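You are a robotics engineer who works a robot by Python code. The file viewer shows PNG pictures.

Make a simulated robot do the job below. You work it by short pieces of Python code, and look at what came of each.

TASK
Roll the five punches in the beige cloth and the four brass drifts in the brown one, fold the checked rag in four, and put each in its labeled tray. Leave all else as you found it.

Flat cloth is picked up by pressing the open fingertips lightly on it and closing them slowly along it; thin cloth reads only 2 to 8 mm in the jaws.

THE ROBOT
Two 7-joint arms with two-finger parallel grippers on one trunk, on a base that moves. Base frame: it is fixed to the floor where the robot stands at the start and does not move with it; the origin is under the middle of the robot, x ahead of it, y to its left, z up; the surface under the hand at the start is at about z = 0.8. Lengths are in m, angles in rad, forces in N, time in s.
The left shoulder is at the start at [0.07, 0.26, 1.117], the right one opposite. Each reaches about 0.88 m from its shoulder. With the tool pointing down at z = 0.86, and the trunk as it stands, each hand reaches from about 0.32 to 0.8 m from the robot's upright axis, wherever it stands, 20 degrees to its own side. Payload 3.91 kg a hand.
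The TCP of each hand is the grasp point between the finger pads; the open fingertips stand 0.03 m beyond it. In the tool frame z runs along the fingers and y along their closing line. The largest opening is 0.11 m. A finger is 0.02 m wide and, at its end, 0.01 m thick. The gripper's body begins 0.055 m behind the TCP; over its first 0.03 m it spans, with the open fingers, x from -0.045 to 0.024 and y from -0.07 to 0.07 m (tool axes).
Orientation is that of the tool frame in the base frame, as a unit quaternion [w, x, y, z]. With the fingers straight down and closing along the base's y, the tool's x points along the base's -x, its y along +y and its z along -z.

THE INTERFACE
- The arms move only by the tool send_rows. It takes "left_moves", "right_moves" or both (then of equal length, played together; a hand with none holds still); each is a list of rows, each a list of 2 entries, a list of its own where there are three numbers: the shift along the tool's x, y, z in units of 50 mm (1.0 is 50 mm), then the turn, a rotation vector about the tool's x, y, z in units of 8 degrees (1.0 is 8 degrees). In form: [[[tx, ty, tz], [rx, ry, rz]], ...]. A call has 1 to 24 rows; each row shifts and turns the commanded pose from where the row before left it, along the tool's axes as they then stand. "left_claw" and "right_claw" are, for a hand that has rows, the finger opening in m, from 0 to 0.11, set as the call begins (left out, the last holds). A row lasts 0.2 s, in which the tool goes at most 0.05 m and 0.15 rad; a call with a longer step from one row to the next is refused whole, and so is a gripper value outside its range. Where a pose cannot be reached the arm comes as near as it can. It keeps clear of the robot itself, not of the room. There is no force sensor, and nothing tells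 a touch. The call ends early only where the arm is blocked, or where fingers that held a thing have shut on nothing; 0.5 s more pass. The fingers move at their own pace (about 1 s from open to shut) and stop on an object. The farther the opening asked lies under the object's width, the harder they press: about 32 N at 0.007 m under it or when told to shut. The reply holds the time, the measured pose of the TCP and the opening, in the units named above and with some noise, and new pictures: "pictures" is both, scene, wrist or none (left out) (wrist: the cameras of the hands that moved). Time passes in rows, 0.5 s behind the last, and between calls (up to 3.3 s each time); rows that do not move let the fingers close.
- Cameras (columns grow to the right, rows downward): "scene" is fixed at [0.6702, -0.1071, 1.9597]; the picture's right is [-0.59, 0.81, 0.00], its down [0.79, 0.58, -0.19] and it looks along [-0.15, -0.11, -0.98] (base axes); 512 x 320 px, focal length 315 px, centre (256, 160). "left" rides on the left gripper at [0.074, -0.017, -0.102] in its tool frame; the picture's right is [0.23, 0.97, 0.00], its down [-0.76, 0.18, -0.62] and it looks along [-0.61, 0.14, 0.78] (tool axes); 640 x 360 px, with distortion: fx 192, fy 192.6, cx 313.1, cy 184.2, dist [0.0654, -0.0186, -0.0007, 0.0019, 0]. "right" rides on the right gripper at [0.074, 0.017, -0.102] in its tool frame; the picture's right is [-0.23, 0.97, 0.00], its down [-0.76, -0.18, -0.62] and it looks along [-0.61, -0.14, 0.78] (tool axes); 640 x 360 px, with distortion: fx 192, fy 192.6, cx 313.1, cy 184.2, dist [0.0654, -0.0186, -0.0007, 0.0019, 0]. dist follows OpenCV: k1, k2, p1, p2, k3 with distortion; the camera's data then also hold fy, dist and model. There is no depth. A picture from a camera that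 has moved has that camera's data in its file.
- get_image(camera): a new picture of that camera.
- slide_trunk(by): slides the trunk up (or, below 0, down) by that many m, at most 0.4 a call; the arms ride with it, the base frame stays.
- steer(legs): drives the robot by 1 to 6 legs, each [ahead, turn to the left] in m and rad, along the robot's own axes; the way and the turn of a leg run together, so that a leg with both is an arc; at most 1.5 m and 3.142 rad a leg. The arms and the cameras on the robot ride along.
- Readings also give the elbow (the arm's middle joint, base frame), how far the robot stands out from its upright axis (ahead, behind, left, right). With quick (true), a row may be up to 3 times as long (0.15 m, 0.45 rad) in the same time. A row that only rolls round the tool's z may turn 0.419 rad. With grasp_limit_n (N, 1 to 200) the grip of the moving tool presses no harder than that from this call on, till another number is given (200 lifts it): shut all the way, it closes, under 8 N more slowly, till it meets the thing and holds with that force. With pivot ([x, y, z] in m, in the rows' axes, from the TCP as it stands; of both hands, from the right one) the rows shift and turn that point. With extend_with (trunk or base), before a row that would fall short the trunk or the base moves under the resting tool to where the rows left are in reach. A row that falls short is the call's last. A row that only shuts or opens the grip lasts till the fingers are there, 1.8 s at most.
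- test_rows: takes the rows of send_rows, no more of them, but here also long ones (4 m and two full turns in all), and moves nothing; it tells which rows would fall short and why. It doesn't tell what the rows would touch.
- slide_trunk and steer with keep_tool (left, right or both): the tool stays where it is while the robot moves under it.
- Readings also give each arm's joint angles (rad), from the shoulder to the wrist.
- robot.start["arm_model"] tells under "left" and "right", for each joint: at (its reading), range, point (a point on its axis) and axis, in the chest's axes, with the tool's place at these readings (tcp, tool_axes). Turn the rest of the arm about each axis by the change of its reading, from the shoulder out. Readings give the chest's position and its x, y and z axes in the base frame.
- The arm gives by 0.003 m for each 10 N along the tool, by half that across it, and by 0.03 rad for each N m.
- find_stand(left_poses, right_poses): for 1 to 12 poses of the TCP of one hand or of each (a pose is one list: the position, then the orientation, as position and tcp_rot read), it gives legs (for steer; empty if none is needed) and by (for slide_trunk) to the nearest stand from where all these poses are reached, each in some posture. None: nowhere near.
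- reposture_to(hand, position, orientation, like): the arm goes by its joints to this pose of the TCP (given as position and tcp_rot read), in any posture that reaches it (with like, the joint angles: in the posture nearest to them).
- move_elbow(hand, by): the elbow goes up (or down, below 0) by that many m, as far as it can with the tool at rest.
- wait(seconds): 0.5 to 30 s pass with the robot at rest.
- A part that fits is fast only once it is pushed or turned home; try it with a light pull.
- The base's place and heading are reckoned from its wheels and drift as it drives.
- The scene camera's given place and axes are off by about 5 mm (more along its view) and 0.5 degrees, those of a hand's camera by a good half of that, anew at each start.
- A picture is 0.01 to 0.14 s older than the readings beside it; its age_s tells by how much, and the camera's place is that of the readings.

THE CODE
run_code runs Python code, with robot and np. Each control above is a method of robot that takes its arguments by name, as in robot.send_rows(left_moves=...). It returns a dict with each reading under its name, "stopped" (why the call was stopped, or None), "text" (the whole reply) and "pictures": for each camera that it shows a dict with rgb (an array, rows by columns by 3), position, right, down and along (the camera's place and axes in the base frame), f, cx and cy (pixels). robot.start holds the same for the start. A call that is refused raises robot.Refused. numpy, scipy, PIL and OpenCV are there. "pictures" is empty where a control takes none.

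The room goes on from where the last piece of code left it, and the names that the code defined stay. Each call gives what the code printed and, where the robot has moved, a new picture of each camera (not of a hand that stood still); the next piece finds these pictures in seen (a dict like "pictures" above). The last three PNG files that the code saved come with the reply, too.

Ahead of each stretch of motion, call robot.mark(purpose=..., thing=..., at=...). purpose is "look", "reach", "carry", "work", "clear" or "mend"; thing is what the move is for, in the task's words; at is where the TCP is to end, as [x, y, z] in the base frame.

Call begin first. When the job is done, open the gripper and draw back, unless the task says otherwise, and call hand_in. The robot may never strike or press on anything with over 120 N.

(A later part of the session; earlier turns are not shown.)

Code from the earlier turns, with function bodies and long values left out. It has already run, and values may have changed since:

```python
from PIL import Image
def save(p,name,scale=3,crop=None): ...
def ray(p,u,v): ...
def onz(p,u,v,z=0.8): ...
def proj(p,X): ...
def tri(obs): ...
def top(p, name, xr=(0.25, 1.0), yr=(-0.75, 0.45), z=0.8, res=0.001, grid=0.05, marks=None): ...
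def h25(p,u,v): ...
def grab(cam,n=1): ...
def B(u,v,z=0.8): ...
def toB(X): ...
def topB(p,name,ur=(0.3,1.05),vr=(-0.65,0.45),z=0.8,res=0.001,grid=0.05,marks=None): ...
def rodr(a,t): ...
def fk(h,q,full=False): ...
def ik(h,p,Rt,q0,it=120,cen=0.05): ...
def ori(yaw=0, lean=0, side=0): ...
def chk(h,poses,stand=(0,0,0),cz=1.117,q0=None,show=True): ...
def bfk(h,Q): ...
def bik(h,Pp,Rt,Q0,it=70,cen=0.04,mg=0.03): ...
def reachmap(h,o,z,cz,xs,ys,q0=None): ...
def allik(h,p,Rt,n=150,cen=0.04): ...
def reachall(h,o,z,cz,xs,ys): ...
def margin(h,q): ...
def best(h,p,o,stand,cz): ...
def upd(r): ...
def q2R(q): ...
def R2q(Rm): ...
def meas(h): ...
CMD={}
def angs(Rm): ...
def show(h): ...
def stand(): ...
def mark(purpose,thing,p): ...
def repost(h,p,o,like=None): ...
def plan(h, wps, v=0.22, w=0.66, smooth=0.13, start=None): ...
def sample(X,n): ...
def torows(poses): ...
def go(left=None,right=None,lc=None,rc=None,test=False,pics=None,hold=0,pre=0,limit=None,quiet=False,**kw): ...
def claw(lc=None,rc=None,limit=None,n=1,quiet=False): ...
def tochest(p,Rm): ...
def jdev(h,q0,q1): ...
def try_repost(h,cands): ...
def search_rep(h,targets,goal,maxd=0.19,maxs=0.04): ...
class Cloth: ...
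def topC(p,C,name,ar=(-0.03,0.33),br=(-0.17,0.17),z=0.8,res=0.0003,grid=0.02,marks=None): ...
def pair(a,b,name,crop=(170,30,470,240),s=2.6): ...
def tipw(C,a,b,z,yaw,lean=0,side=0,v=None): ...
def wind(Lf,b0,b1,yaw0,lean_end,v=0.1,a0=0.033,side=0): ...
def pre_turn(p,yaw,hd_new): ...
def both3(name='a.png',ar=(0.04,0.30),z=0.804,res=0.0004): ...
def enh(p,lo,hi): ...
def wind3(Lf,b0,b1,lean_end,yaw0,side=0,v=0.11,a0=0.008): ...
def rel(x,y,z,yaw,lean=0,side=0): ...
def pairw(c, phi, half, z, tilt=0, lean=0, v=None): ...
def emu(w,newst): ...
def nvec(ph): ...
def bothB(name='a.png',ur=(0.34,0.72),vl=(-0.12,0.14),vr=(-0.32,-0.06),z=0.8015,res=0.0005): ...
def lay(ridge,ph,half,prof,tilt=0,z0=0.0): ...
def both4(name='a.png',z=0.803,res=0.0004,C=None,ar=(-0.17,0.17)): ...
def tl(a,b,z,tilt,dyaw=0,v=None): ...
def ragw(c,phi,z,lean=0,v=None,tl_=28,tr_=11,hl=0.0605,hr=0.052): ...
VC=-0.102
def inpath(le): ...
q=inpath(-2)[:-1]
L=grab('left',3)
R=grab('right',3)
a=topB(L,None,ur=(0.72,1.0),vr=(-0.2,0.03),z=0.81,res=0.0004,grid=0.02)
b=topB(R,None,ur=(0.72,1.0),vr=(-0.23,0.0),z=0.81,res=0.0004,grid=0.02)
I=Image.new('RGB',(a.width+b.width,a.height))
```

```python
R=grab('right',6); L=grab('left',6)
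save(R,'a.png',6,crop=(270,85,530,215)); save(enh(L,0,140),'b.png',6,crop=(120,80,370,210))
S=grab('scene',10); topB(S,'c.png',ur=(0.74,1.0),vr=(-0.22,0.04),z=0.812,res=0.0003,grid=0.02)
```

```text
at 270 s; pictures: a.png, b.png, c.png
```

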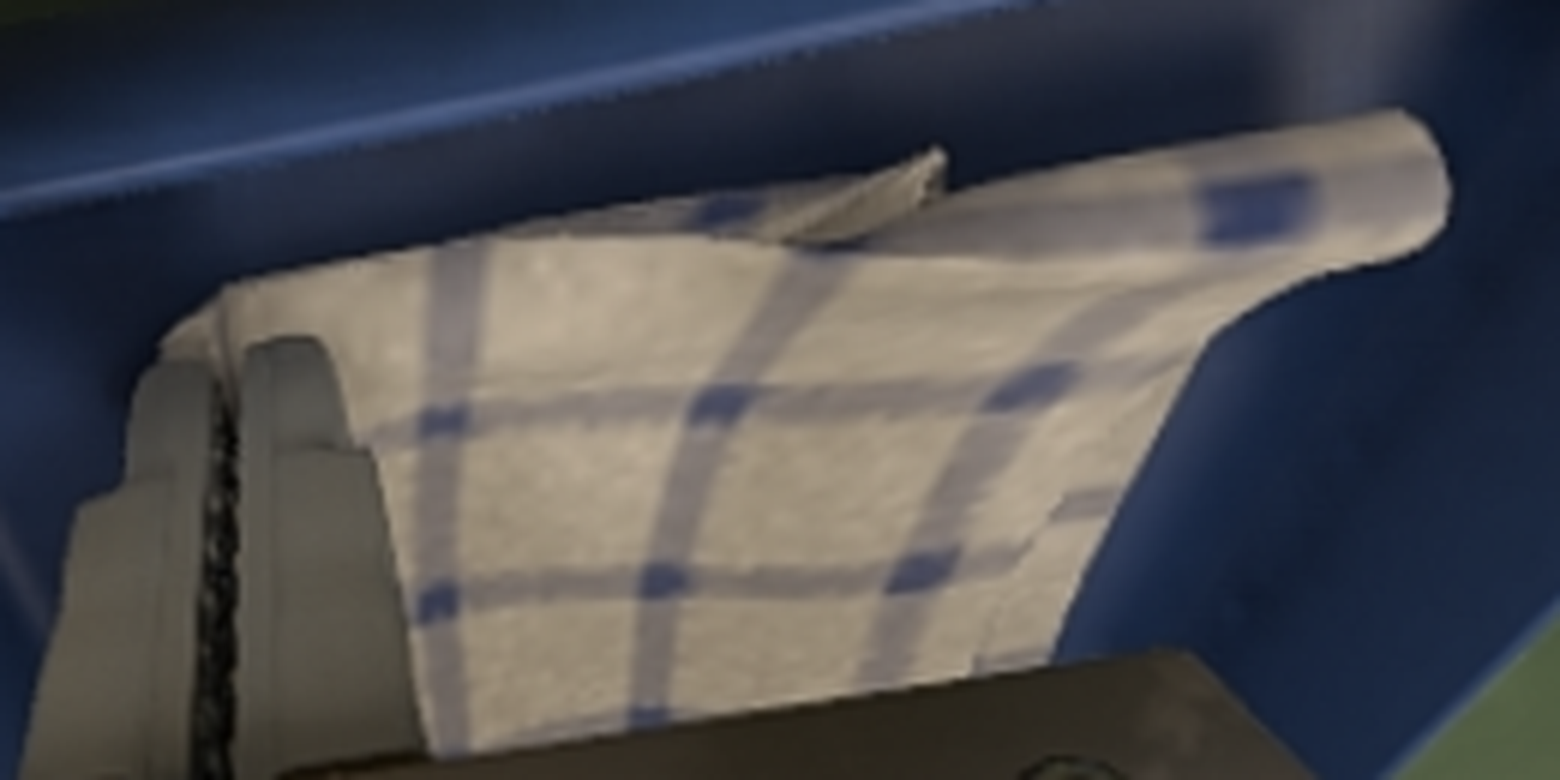

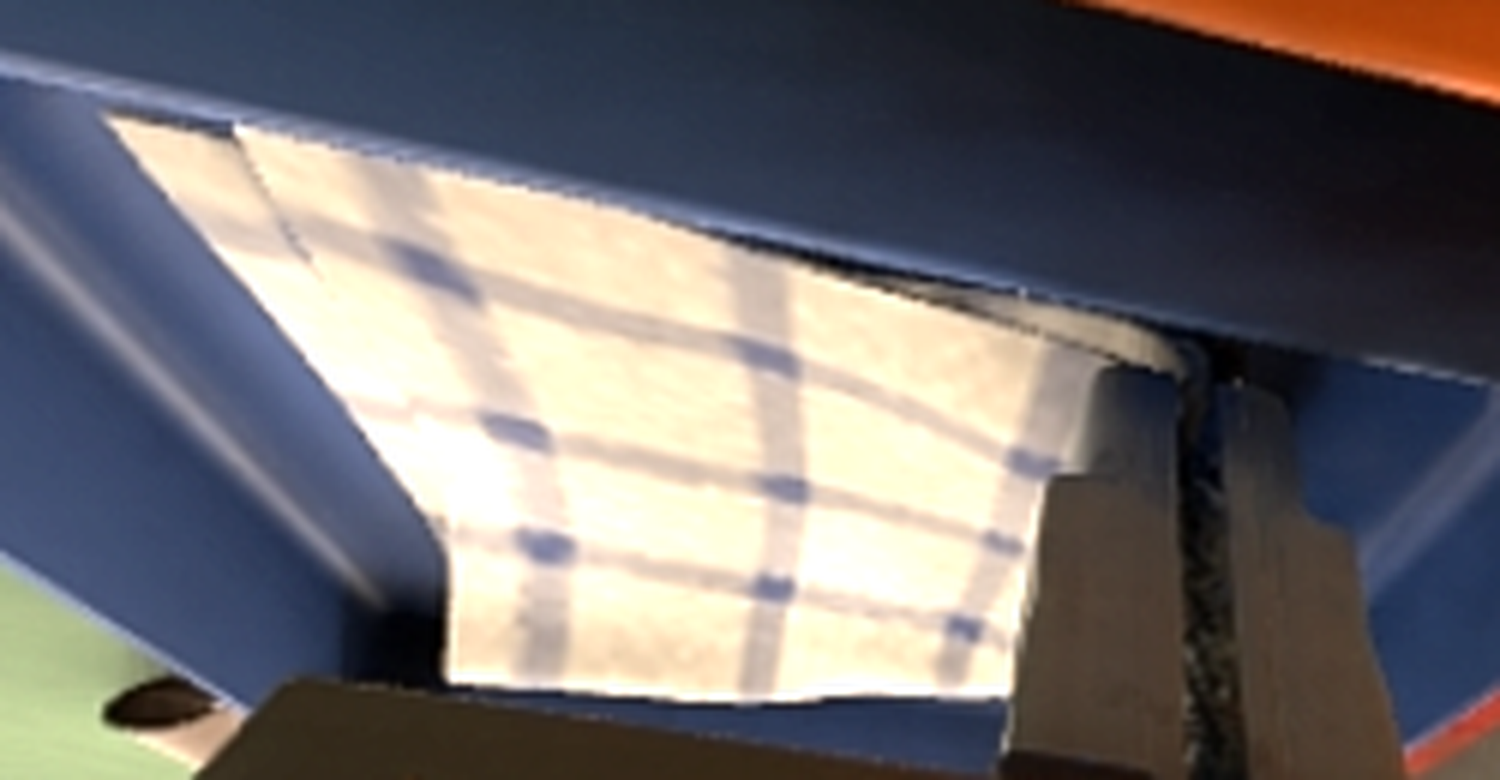

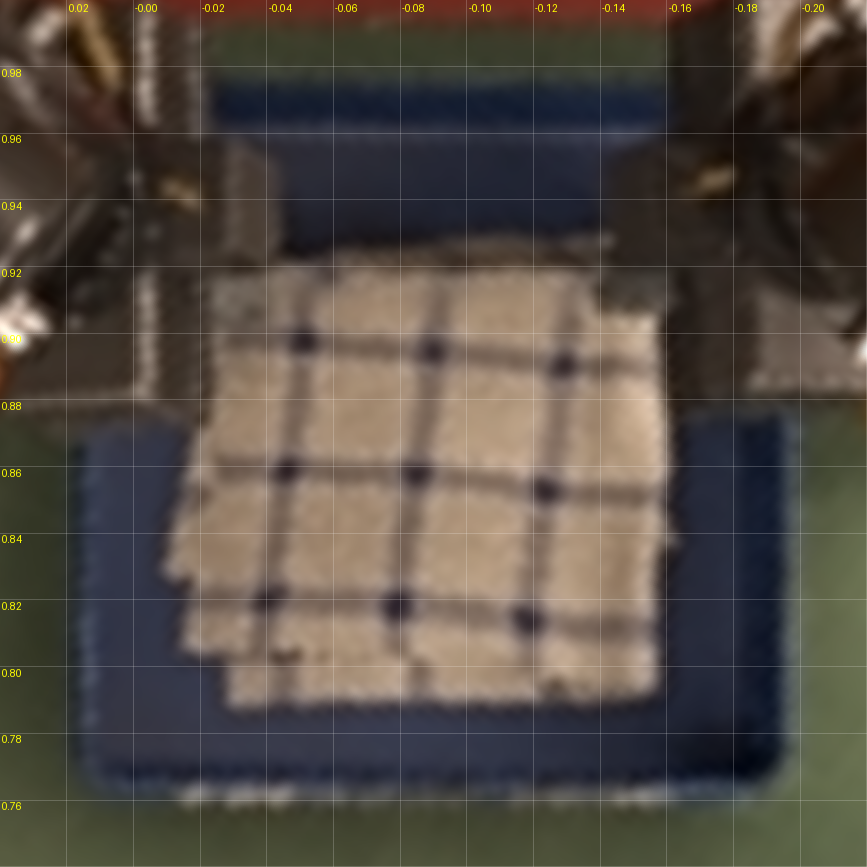

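```python
q=[ragw((0.926,VC),0,0.815,-2,0.05),ragw((0.934,VC),0,0.817,-2,0.04),ragw((0.934,VC),0,0.84,-4,0.08),ragw((0.92,VC),0,0.89,-8,0.14,tl_=22,hl=0.07,hr=0.065)]
go(left=[s[0] for s in q],right=[s[1] for s in q],test=True)
```

```text
test 8 rows: every row is in reach
at 270 s; pictures: scene
```

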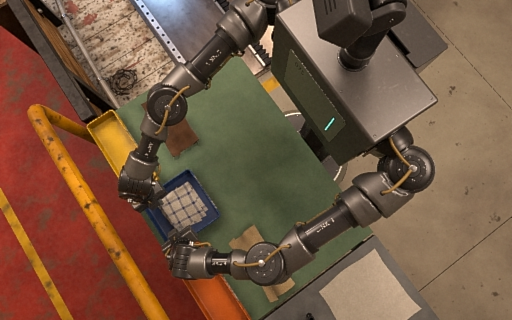

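```python
mark('clear','checked rag',q[-1][1][0])
go(left=[s[0] for s in q],right=[s[1] for s in q],lc=0.016,rc=0.016,limit=200,pre=1)
L=grab('left',3);R=grab('right',3); pair(L,R,'b.png',crop=(100,0,540,220),s=1.9)
a=topB(L,None,ur=(0.72,1.0),vr=(-0.2,0.03),z=0.81,res=0.0004,grid=0.02); b=topB(R,None,ur=(0.72,1.0),vr=(-0.23,0.0),z=0.81,res=0.0004,grid=0.02)
I=Image.new('RGB',(a.width+b.width,a.height));I.paste(a,(0,0));I.paste(b,(a.width,0));I.save('a.png')
S=grab('scene',10); topB(S,'c.png',ur=(0.74,1.0),vr=(-0.22,0.04),z=0.812,res=0.0003,grid=0.02)
```

```text
left: p=[ 0.916 -0.021  0.92 ] yaw/lean/side=[-93.   -7.4 -22. ] w=0.0163 q=[1.504, 0.201, -1.873, 1.096, -0.864, 0.18, 1.0] elbow=[0.72 0.23 1.23] dev=[ 0.4 -0.   0.1]mm 0.2deg t 277.3 cz 1.2682
right: p=[ 0.915 -0.173  0.92 ] yaw/lean/side=[91.5 -8.  10.9] w=0.0163 q=[1.573, 0.108, -2.019, 0.998, -0.942, 0.243, 0.927] elbow=[ 0.69 -0.35  1.25] dev=[-0.4 -0.1  0.6]mm 0.2deg t 277.3 cz 1.2682
at 277 s; pictures: scene, right, left, b.png, a.png, c.png
```

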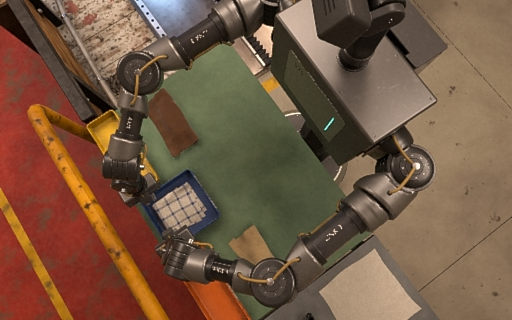

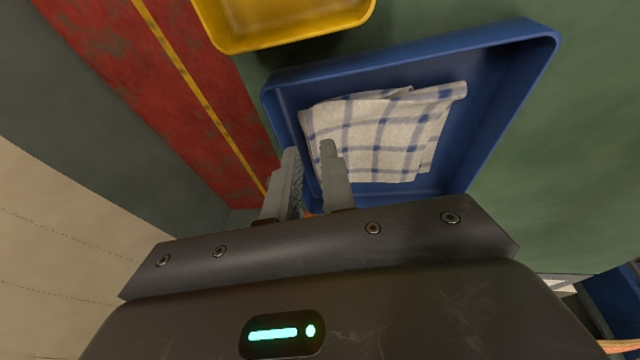

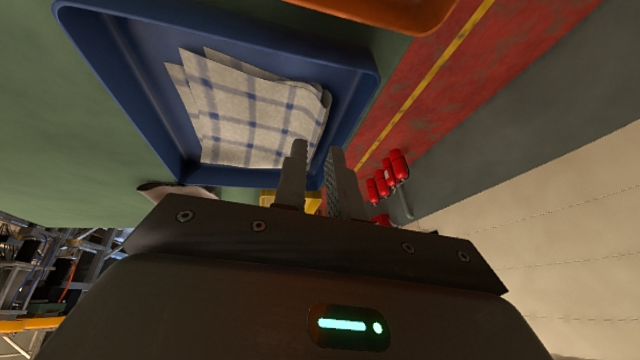

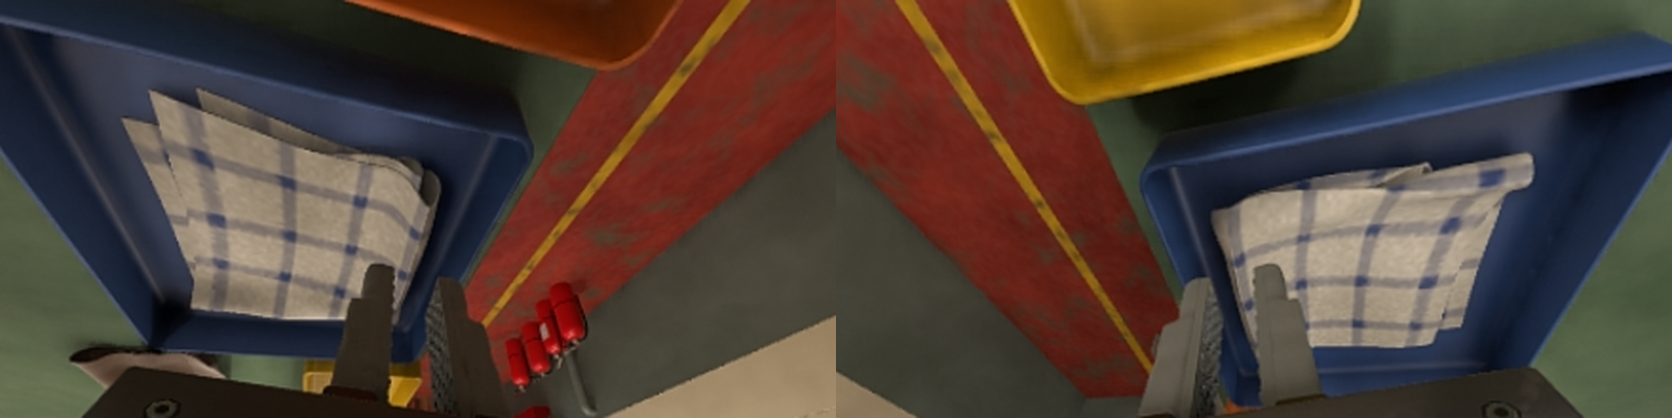

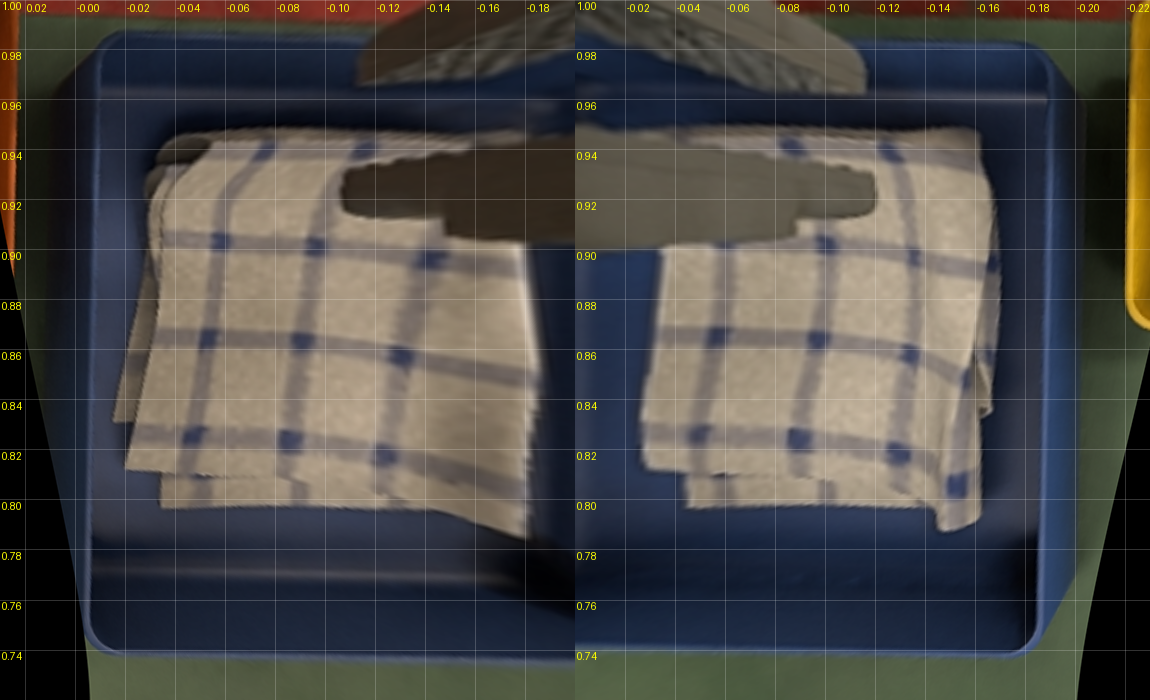

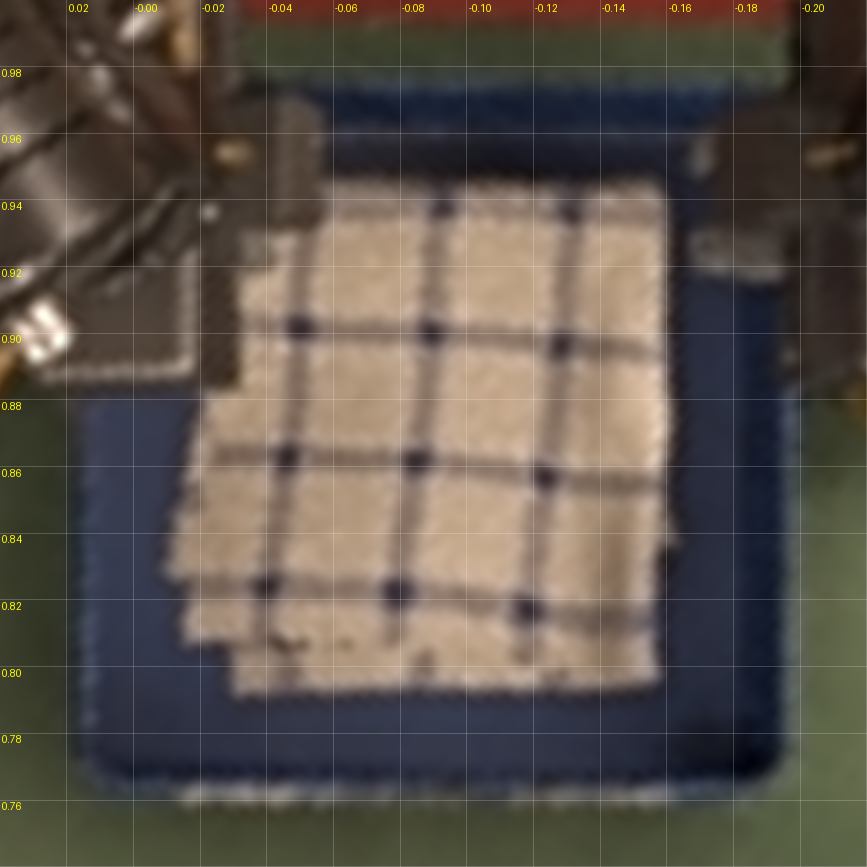

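```python
def tw(u,v,z,yaw,lean=0,side=0,sp=None):
    o=ori(yaw,lean,side); p=np.array([u,v,z])-0.03*o[:,2]
    return (p,o) if sp is None else (p,o,sp)
wl=[tw(0.84,0.09,0.905,-90,-4,-10,0.22),tw(0.745,0.215,0.895,-90,0,0,0.2),tw(0.722,0.235,0.865,-90,0,0,0.12)]
wr=[tw(0.84,-0.26,0.905,90,-4,5,0.22),tw(0.73,-0.375,0.895,90,0,0,0.2),tw(0.703,-0.40,0.865,88,0,0,0.12)]
go(left=wl,right=wr,test=True)
```

```text
test 11 rows: every row is in reach
at 277 s; pictures: scene
```

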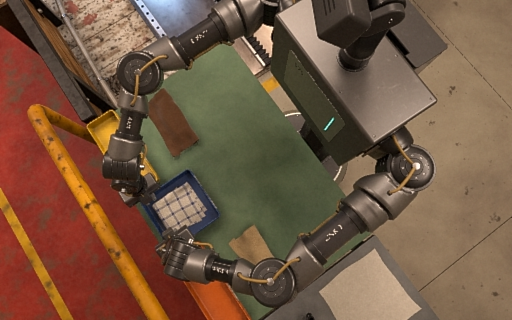

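```python
mark('reach','rolls of punches and drifts',wr[-1][0])
go(left=wl,right=wr,lc=0.075,rc=0.095)
L,R=bothB(ur=(0.64,0.84),vl=(0.09,0.39),vr=(-0.55,-0.25),z=0.812,res=0.0004)
pair(L,R,'b.png',crop=(0,0,640,260),s=1.35)
S=grab('scene',8); topB(S,'c.png',res=0.001)
```

```text
left: p=[0.722 0.235 0.895] yaw/lean/side=[-90.   -0.1  -0.1] w=0.0752 q=[1.569, 0.768, -2.004, 1.957, -1.164, -0.162, 1.211] elbow=[0.64 0.43 1.26] dev=[-0.1  0.2  0.1]mm 0.1deg t 279.9 cz 1.2703
right: p=[ 0.703 -0.4    0.895] yaw/lean/side=[88.  -0.1  0.2] w=0.0946 q=[1.653, 0.761, -2.138, 1.894, -1.061, -0.101, 1.068] elbow=[ 0.59 -0.57  1.28] dev=[-0.2 -0.1  0.3]mm 0.2deg t 279.9 cz 1.2703
at 280 s; pictures: scene, right, left, a.png, b.png, c.png
```

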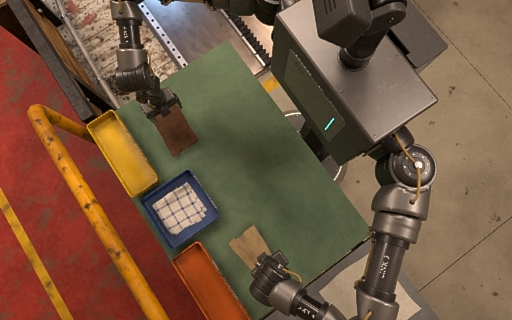

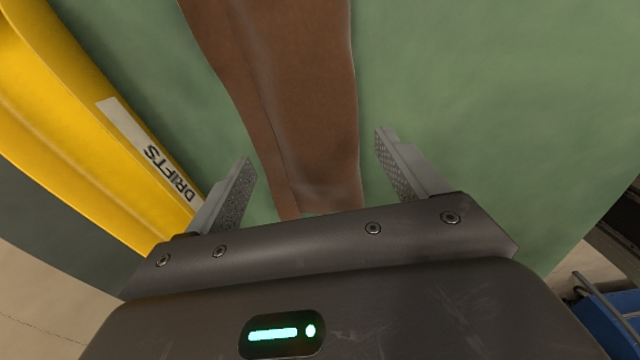

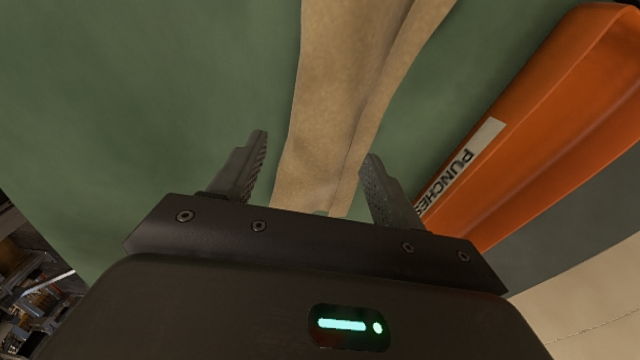

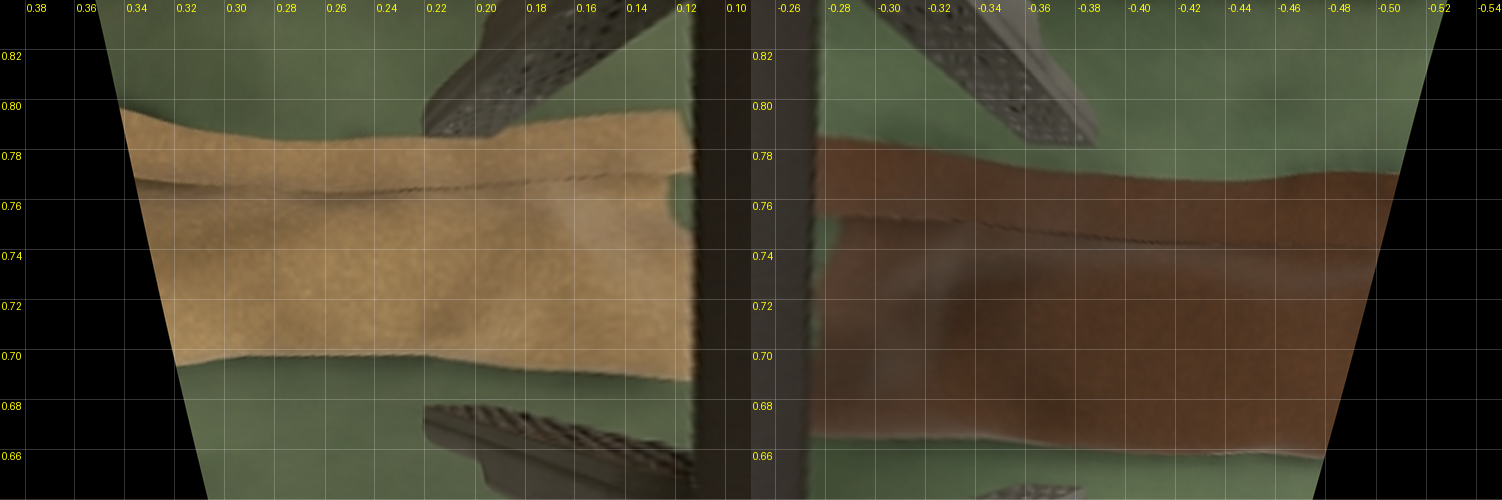

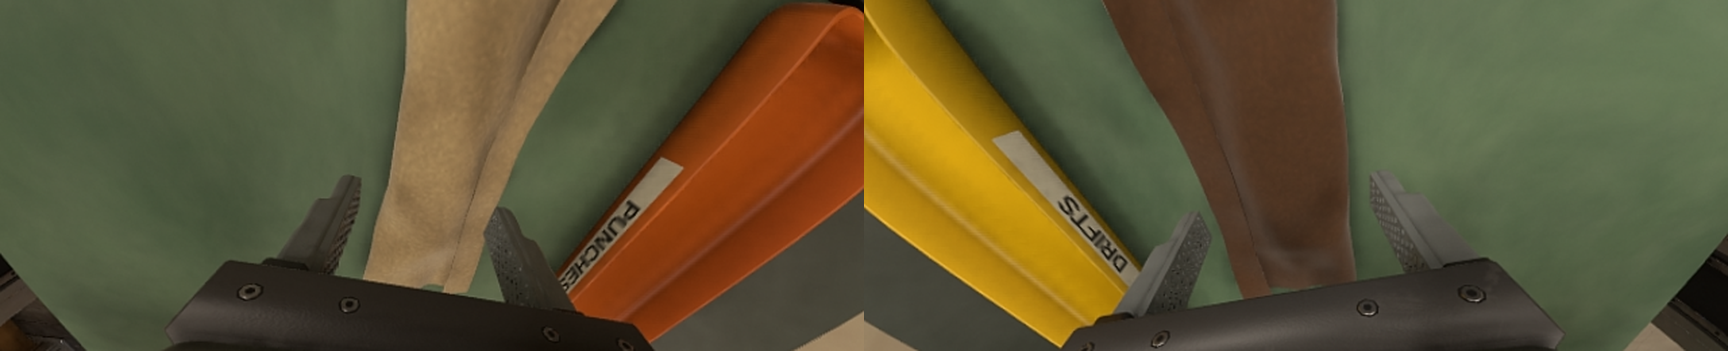

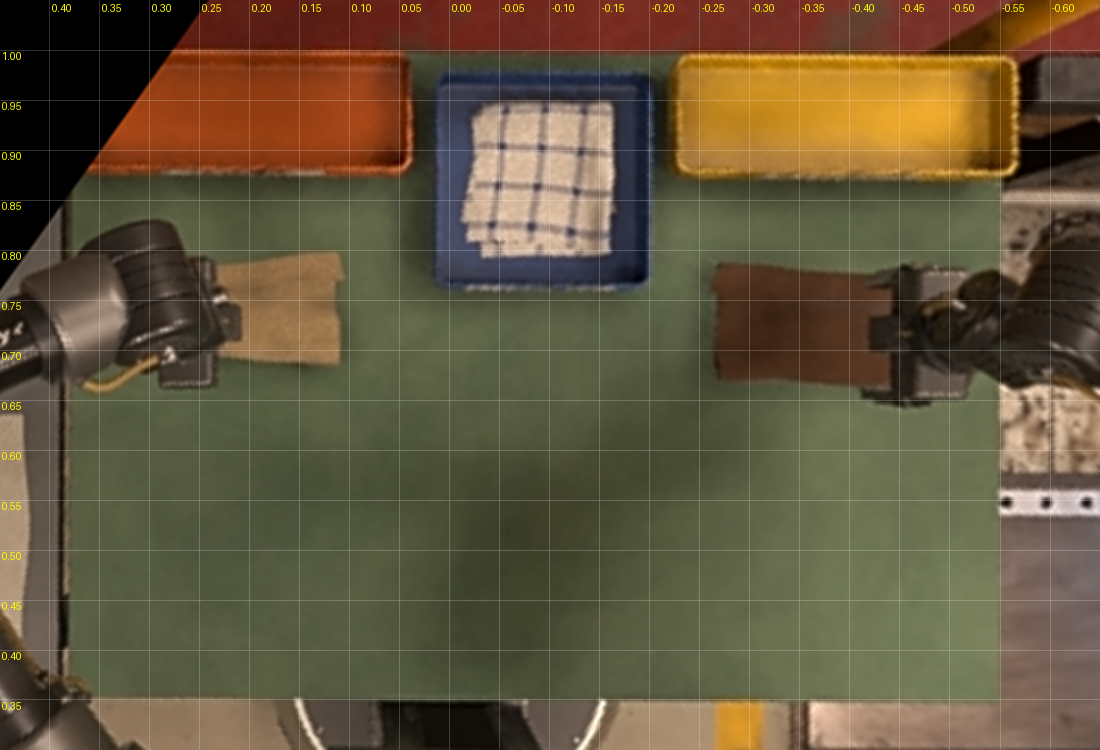

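```python
Lh,Rh=bothB(ur=(0.83,1.02),vl=(0.02,0.40),vr=(-0.58,-0.20),z=0.836,res=0.0005)
save(Lh,'b.png',3,crop=(380,0,640,260)); save(Rh,'c.png',3,crop=(0,0,260,260))
```

```text
at 280 s; pictures: a.png, b.png, c.png
```

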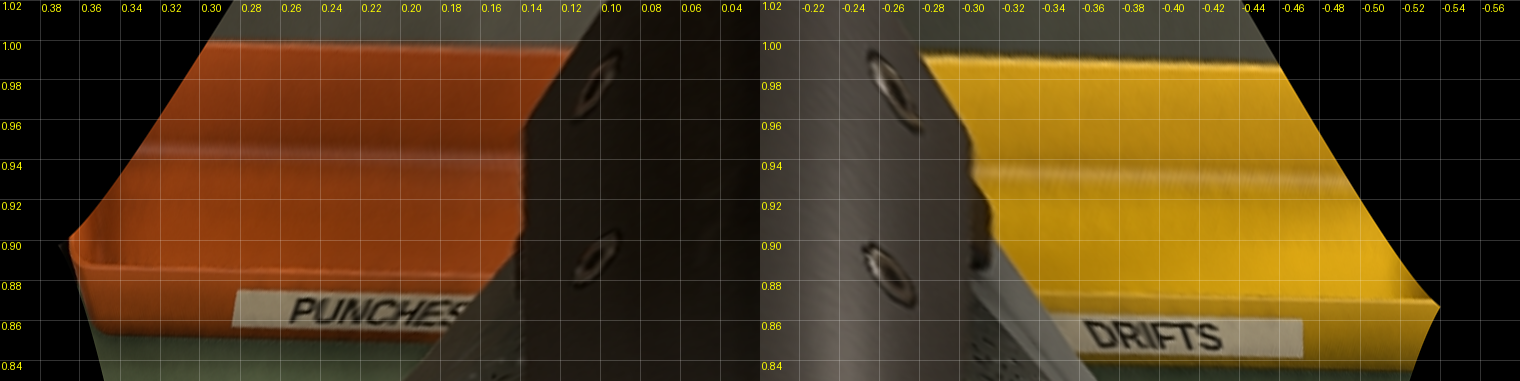

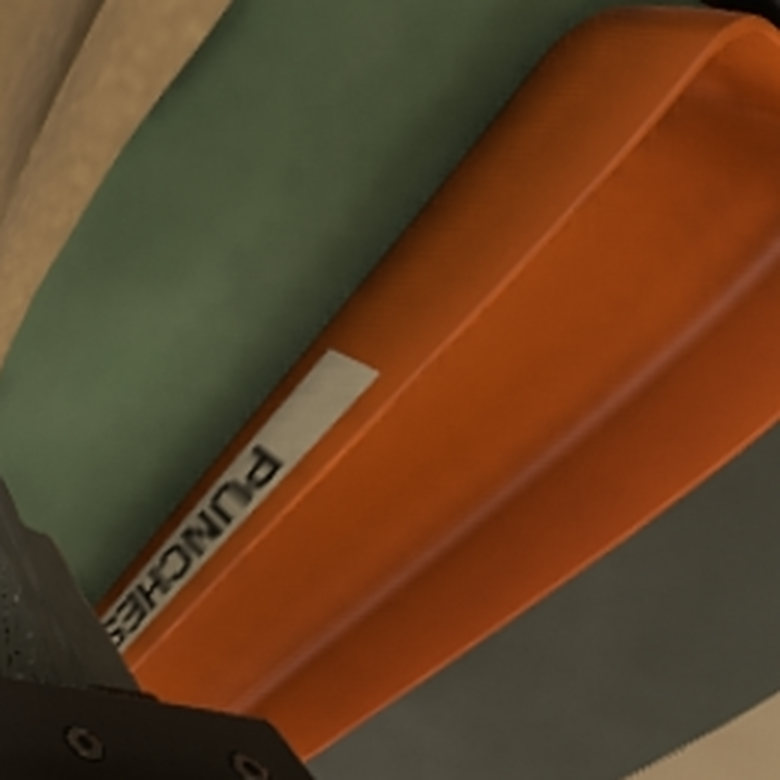

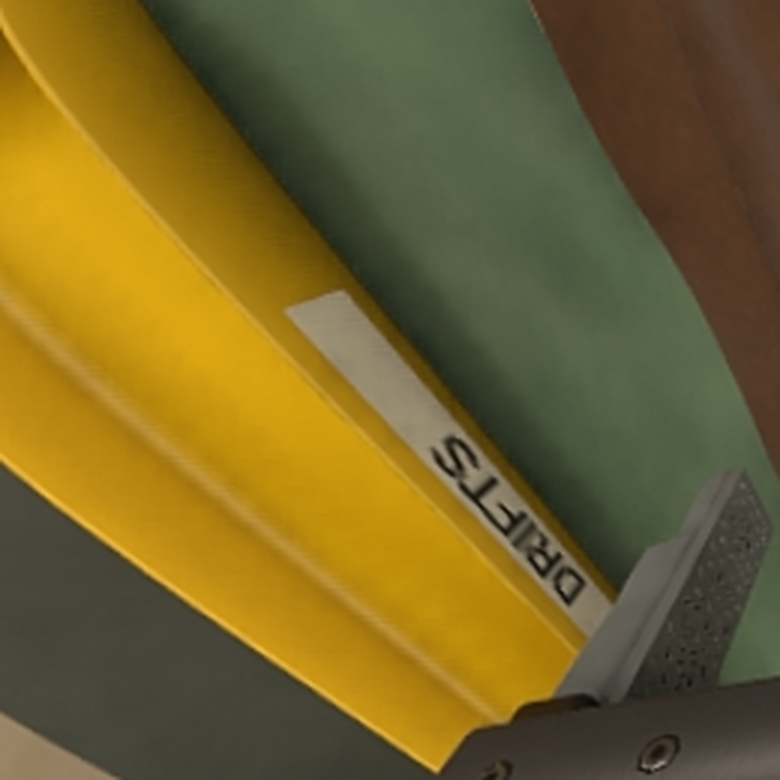

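```python
wl=[tw(0.7245,0.243,0.835,-90,0,0,0.08),tw(0.7245,0.243,0.8048,-90,0,0,0.05)]
wr=[tw(0.696,-0.401,0.835,86.7,0,0,0.08),tw(0.696,-0.401,0.8050,86.7,0,0,0.05)]
mark('reach','rolls of punches and drifts',wr[-1][0])
go(left=wl,right=wr,lc=0.072,rc=0.09)
L=grab('left',3);R=grab('right',3); pair(L,R,'b.png',crop=(130,0,510,230),s=2.2)
```

```text
left: p=[0.724 0.243 0.836] yaw/lean/side=[-90.   -0.1  -0.1] w=0.0722 q=[1.457, 0.747, -2.051, 1.833, -1.045, -0.22, 1.103] elbow=[0.64 0.43 1.22] dev=[-0.1  0.5  0.8]mm 0.1deg t 281.9 cz 1.2689
right: p=[ 0.696 -0.401  0.835] yaw/lean/side=[86.7  0.  -0. ] w=0.0897 q=[1.492, 0.749, -2.11, 1.803, -1.002, -0.185, 1.019] elbow=[ 0.59 -0.56  1.23] dev=[-0.4 -0.1  0.4]mm 0.0deg t 281.9 cz 1.2689
at 282 s; pictures: scene, right, left, b.png
```

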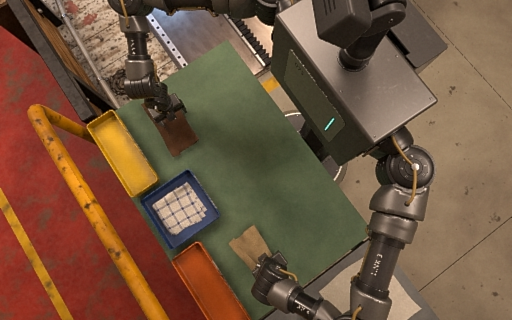

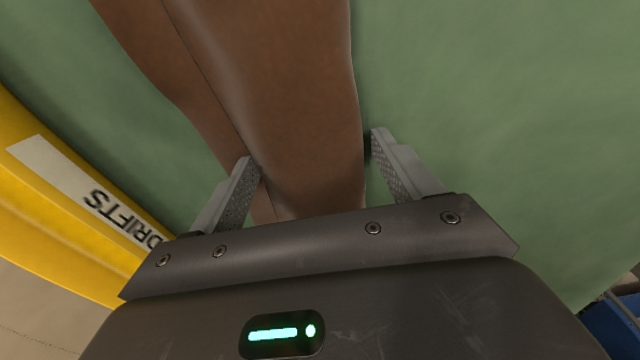

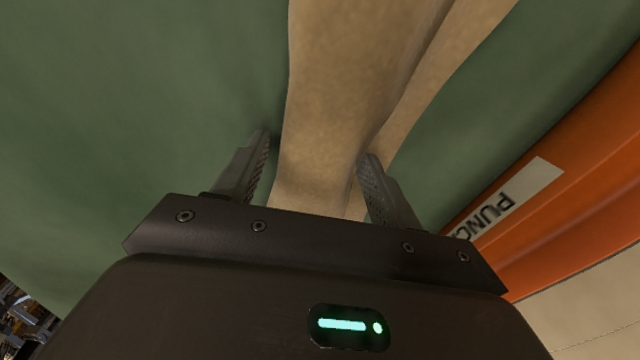

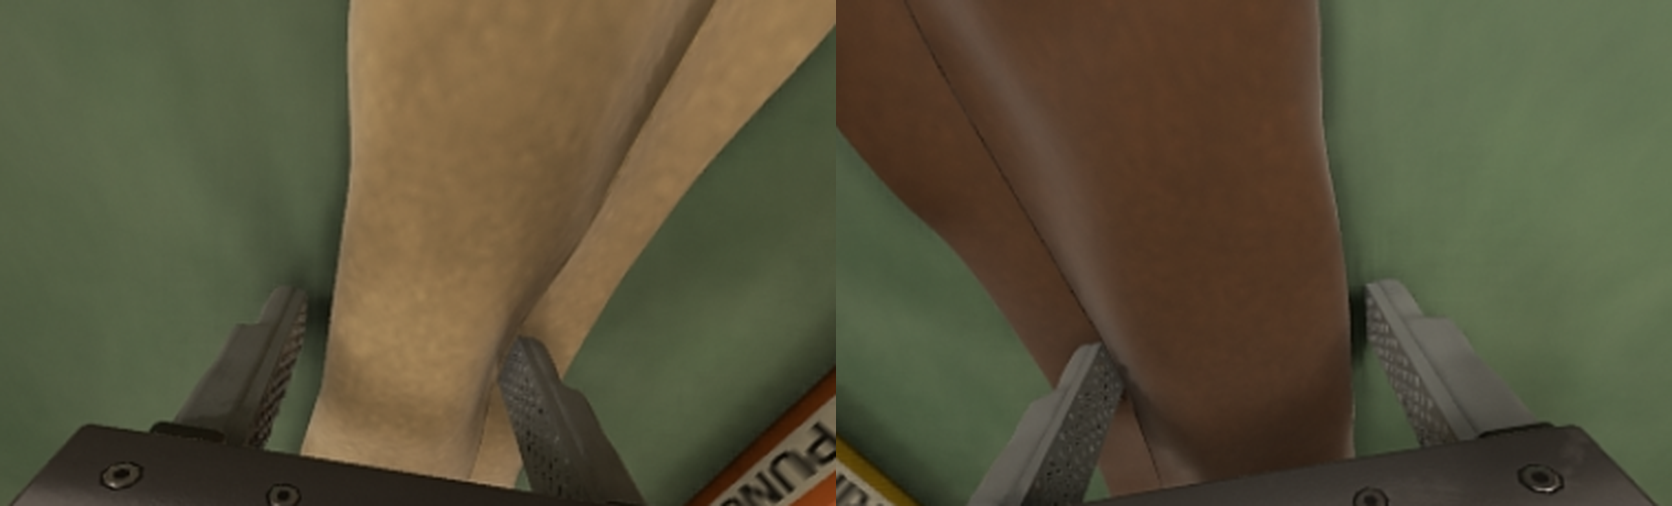

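```python
claw(lc=0,rc=0,limit=32)
L=grab('left',3);R=grab('right',3); pair(L,R,'b.png',crop=(130,0,510,230),s=2.2)
S=grab('scene',8); topB(S,'c.png',ur=(0.6,1.02),res=0.0008)
```

```text
left: p=[0.724 0.243 0.837] yaw/lean/side=[-90.   -0.1   0.2] w=0.0289 q=[1.459, 0.745, -2.049, 1.834, -1.052, -0.22, 1.108] elbow=[0.64 0.43 1.22] dev=[-0.6  0.2  1.9]mm 0.2deg t 283.5 cz 1.2689
right: p=[ 0.696 -0.401  0.835] yaw/lean/side=[86.7  0.1  0.1] w=0.0616 q=[1.492, 0.747, -2.11, 1.799, -1.002, -0.182, 1.016] elbow=[ 0.59 -0.56  1.23] dev=[-0.5 -0.4 -0. ]mm 0.1deg t 283.5 cz 1.2689
at 284 s; pictures: scene, right, left, b.png, c.png
```

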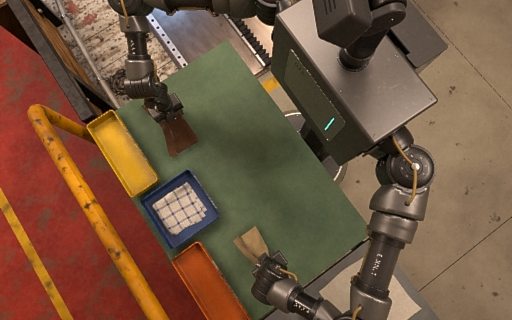

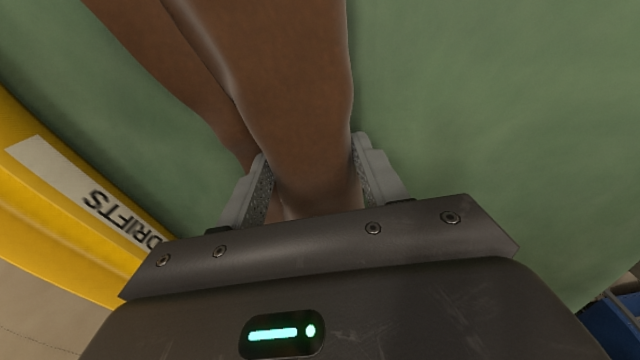

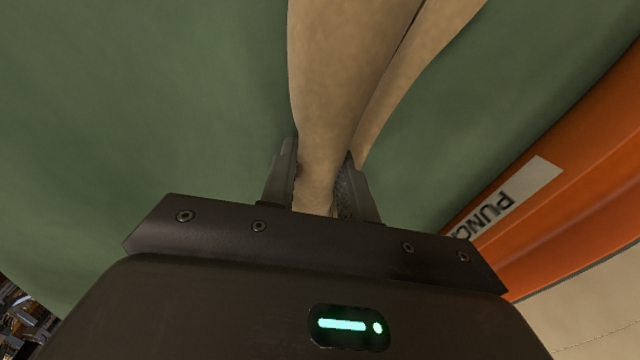

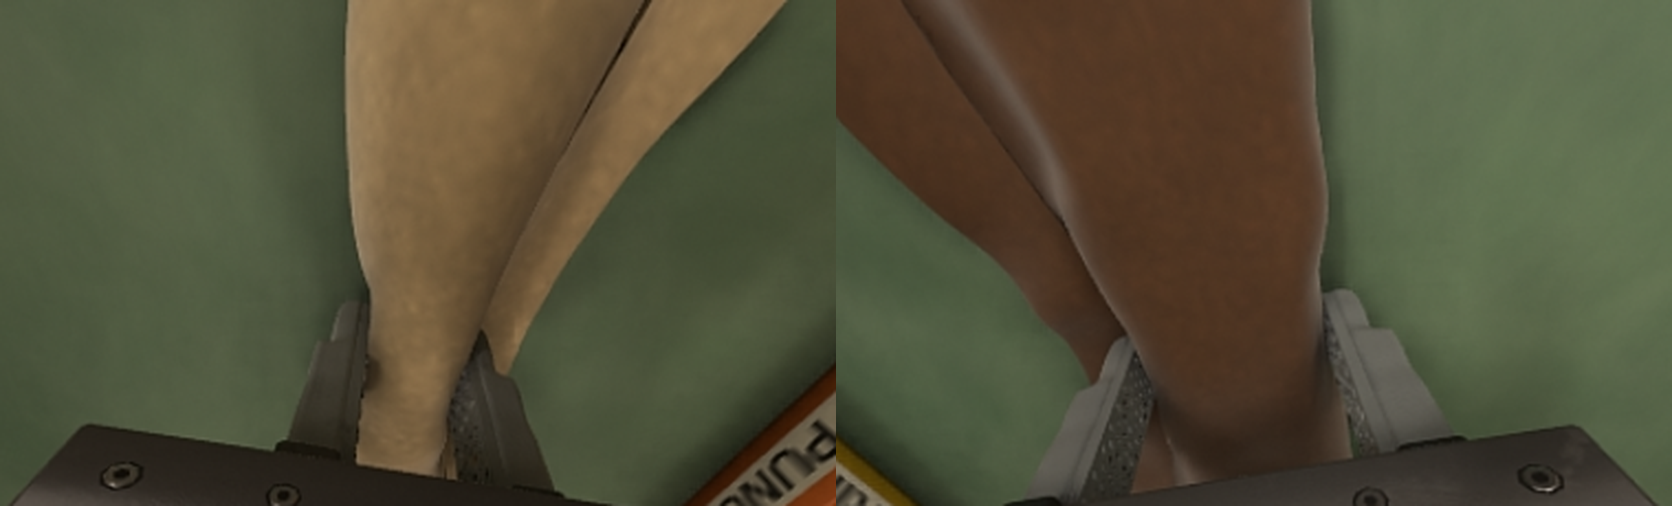

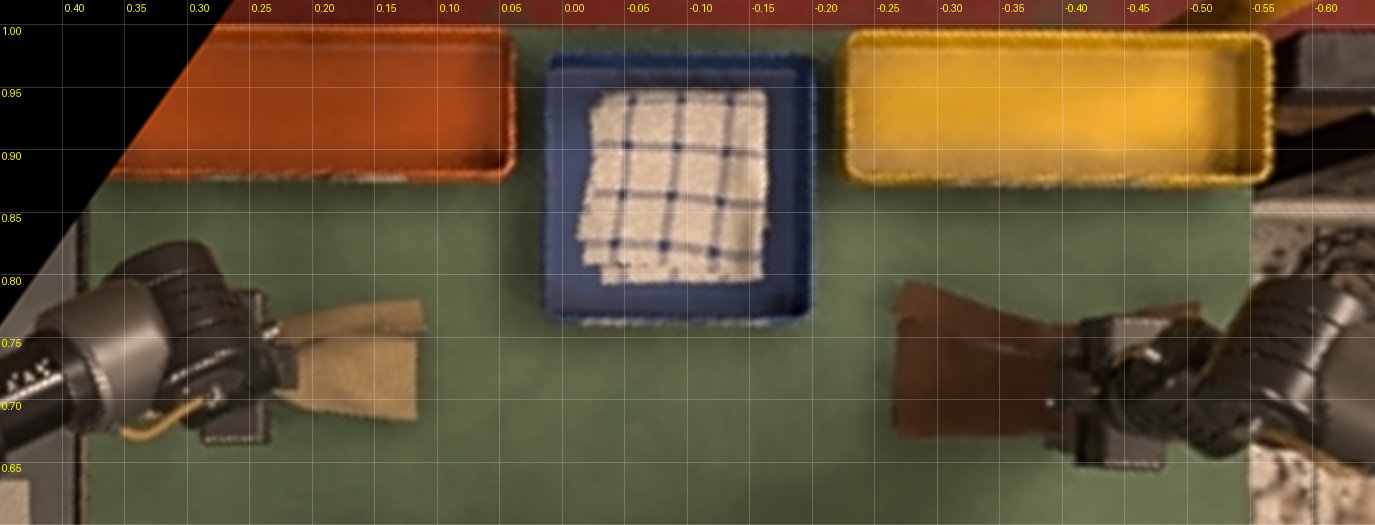

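```python
wl=[tw(0.7255,0.243,0.825,-90,0,0,0.04),tw(0.745,0.235,0.875,-90.5,0,0,0.07),tw(0.765,0.228,0.888,-91,0,0,0.06)]
wr=[tw(0.697,-0.401,0.825,86.7,0,0,0.04),tw(0.718,-0.399,0.875,87.8,0,0,0.07),tw(0.745,-0.397,0.888,88.5,0,0,0.07)]
mark('carry','rolls of punches and drifts',wr[-1][0])
go(left=wl,right=wr)
L=grab('left',3);R=grab('right',3); pair(L,R,'b.png',crop=(130,0,510,230),s=2.2)
S=grab('scene',8); topB(S,'c.png',ur=(0.6,1.02),z=0.88,res=0.0008)
```

```text
STOPPED: stopped in row 8 (left hand): the held thing left the tool; the commanded pose is now the measured one
t: 285.7
left_position: [0.7784, -0.0049, 0.8958]
left_tcp_rot: [0.0, 0.812, 0.584, 0.002]
left_gripper_width: 0.0
left_joint angles: [1.592, 0.744, -2.023, 1.887, -1.148, -0.12, 1.162]
left_elbow: [0.748, 0.206, 1.261]
right_position: [0.5561, -0.6012, 0.8955]
right_tcp_rot: [0.0, -0.571, 0.821, 0.0]
right_gripper_width: 0.0616
right_joint angles: [1.625, 0.754, -2.079, 1.848, -1.107, -0.087, 1.051]
right_elbow: [0.386, -0.721, 1.27]
left joints allow a turn about the tool's z of: [4.189, -1.92]
right joints allow a turn about the tool's z of: [1.92, -4.014]
trunk travel left (down, up): [-0.779, 0.161]
robot x, y, heading: [0.2254, -0.124, -0.371]
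stands out: [0.54, 0.28, 0.57, 0.58]
chest position: [0.2274, -0.125, 1.2688]
chest axes: [[0.9324, -0.3615, -0.0011], [0.3615, 0.9324, 0.0007], [0.0007, -0.0011, 1.0]]
stopped in row 8 (left hand): the held thing left the tool; the commanded pose is now the measured one
Traceback (most recent call last):
  File "code133", line 5, in <module>
    go(left=wl,right=wr)
    ~~^^^^^^^^^^^^^^^^^^
  File "code11", line 64, in go
    raise RuntimeError('stopped')
RuntimeError: stopped
at 286 s; pictures: scene, right, left
```

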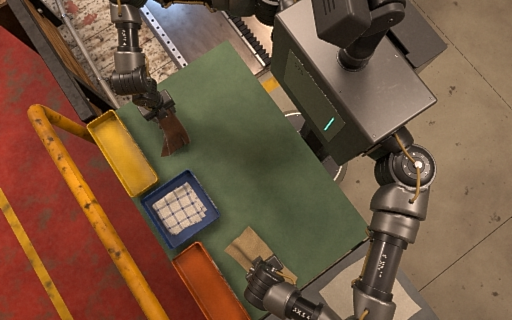

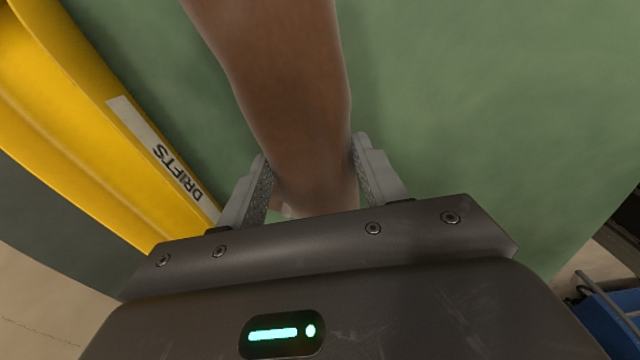

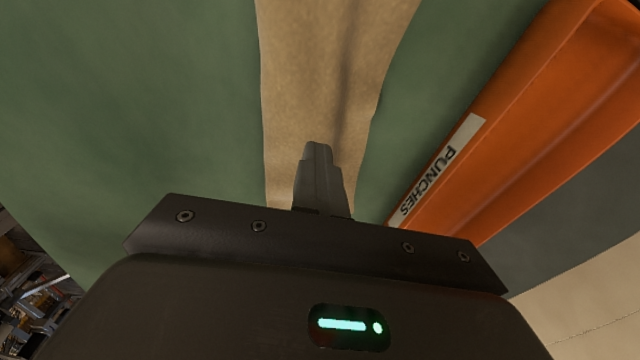

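```python
show('left');show('right')
L,R=bothB(ur=(0.64,0.86),vl=(0.07,0.39),vr=(-0.55,-0.25),z=0.812,res=0.0004)
pair(L,R,'b.png',crop=(130,0,510,230),s=2.2)
S=grab('scene',10); save(S,'c.png',6,crop=(110,60,330,320))
```

```text
left: p=[0.742 0.236 0.896] yaw/lean/side=[-90.6  -0.1   0.2] w=0.0 q=[1.592, 0.744, -2.023, 1.887, -1.148, -0.12, 1.162] elbow=[0.65 0.43 1.26] dev=[0. 0. 0.]mm 0.0deg t 285.7 cz 1.2688
right: p=[ 0.715 -0.4    0.895] yaw/lean/side=[87.6  0.  -0. ] w=0.0616 q=[1.625, 0.754, -2.079, 1.848, -1.107, -0.087, 1.051] elbow=[ 0.59 -0.57  1.27] dev=[0. 0. 0.]mm 0.0deg t 285.7 cz 1.2688
at 286 s; pictures: a.png, b.png, c.png
```

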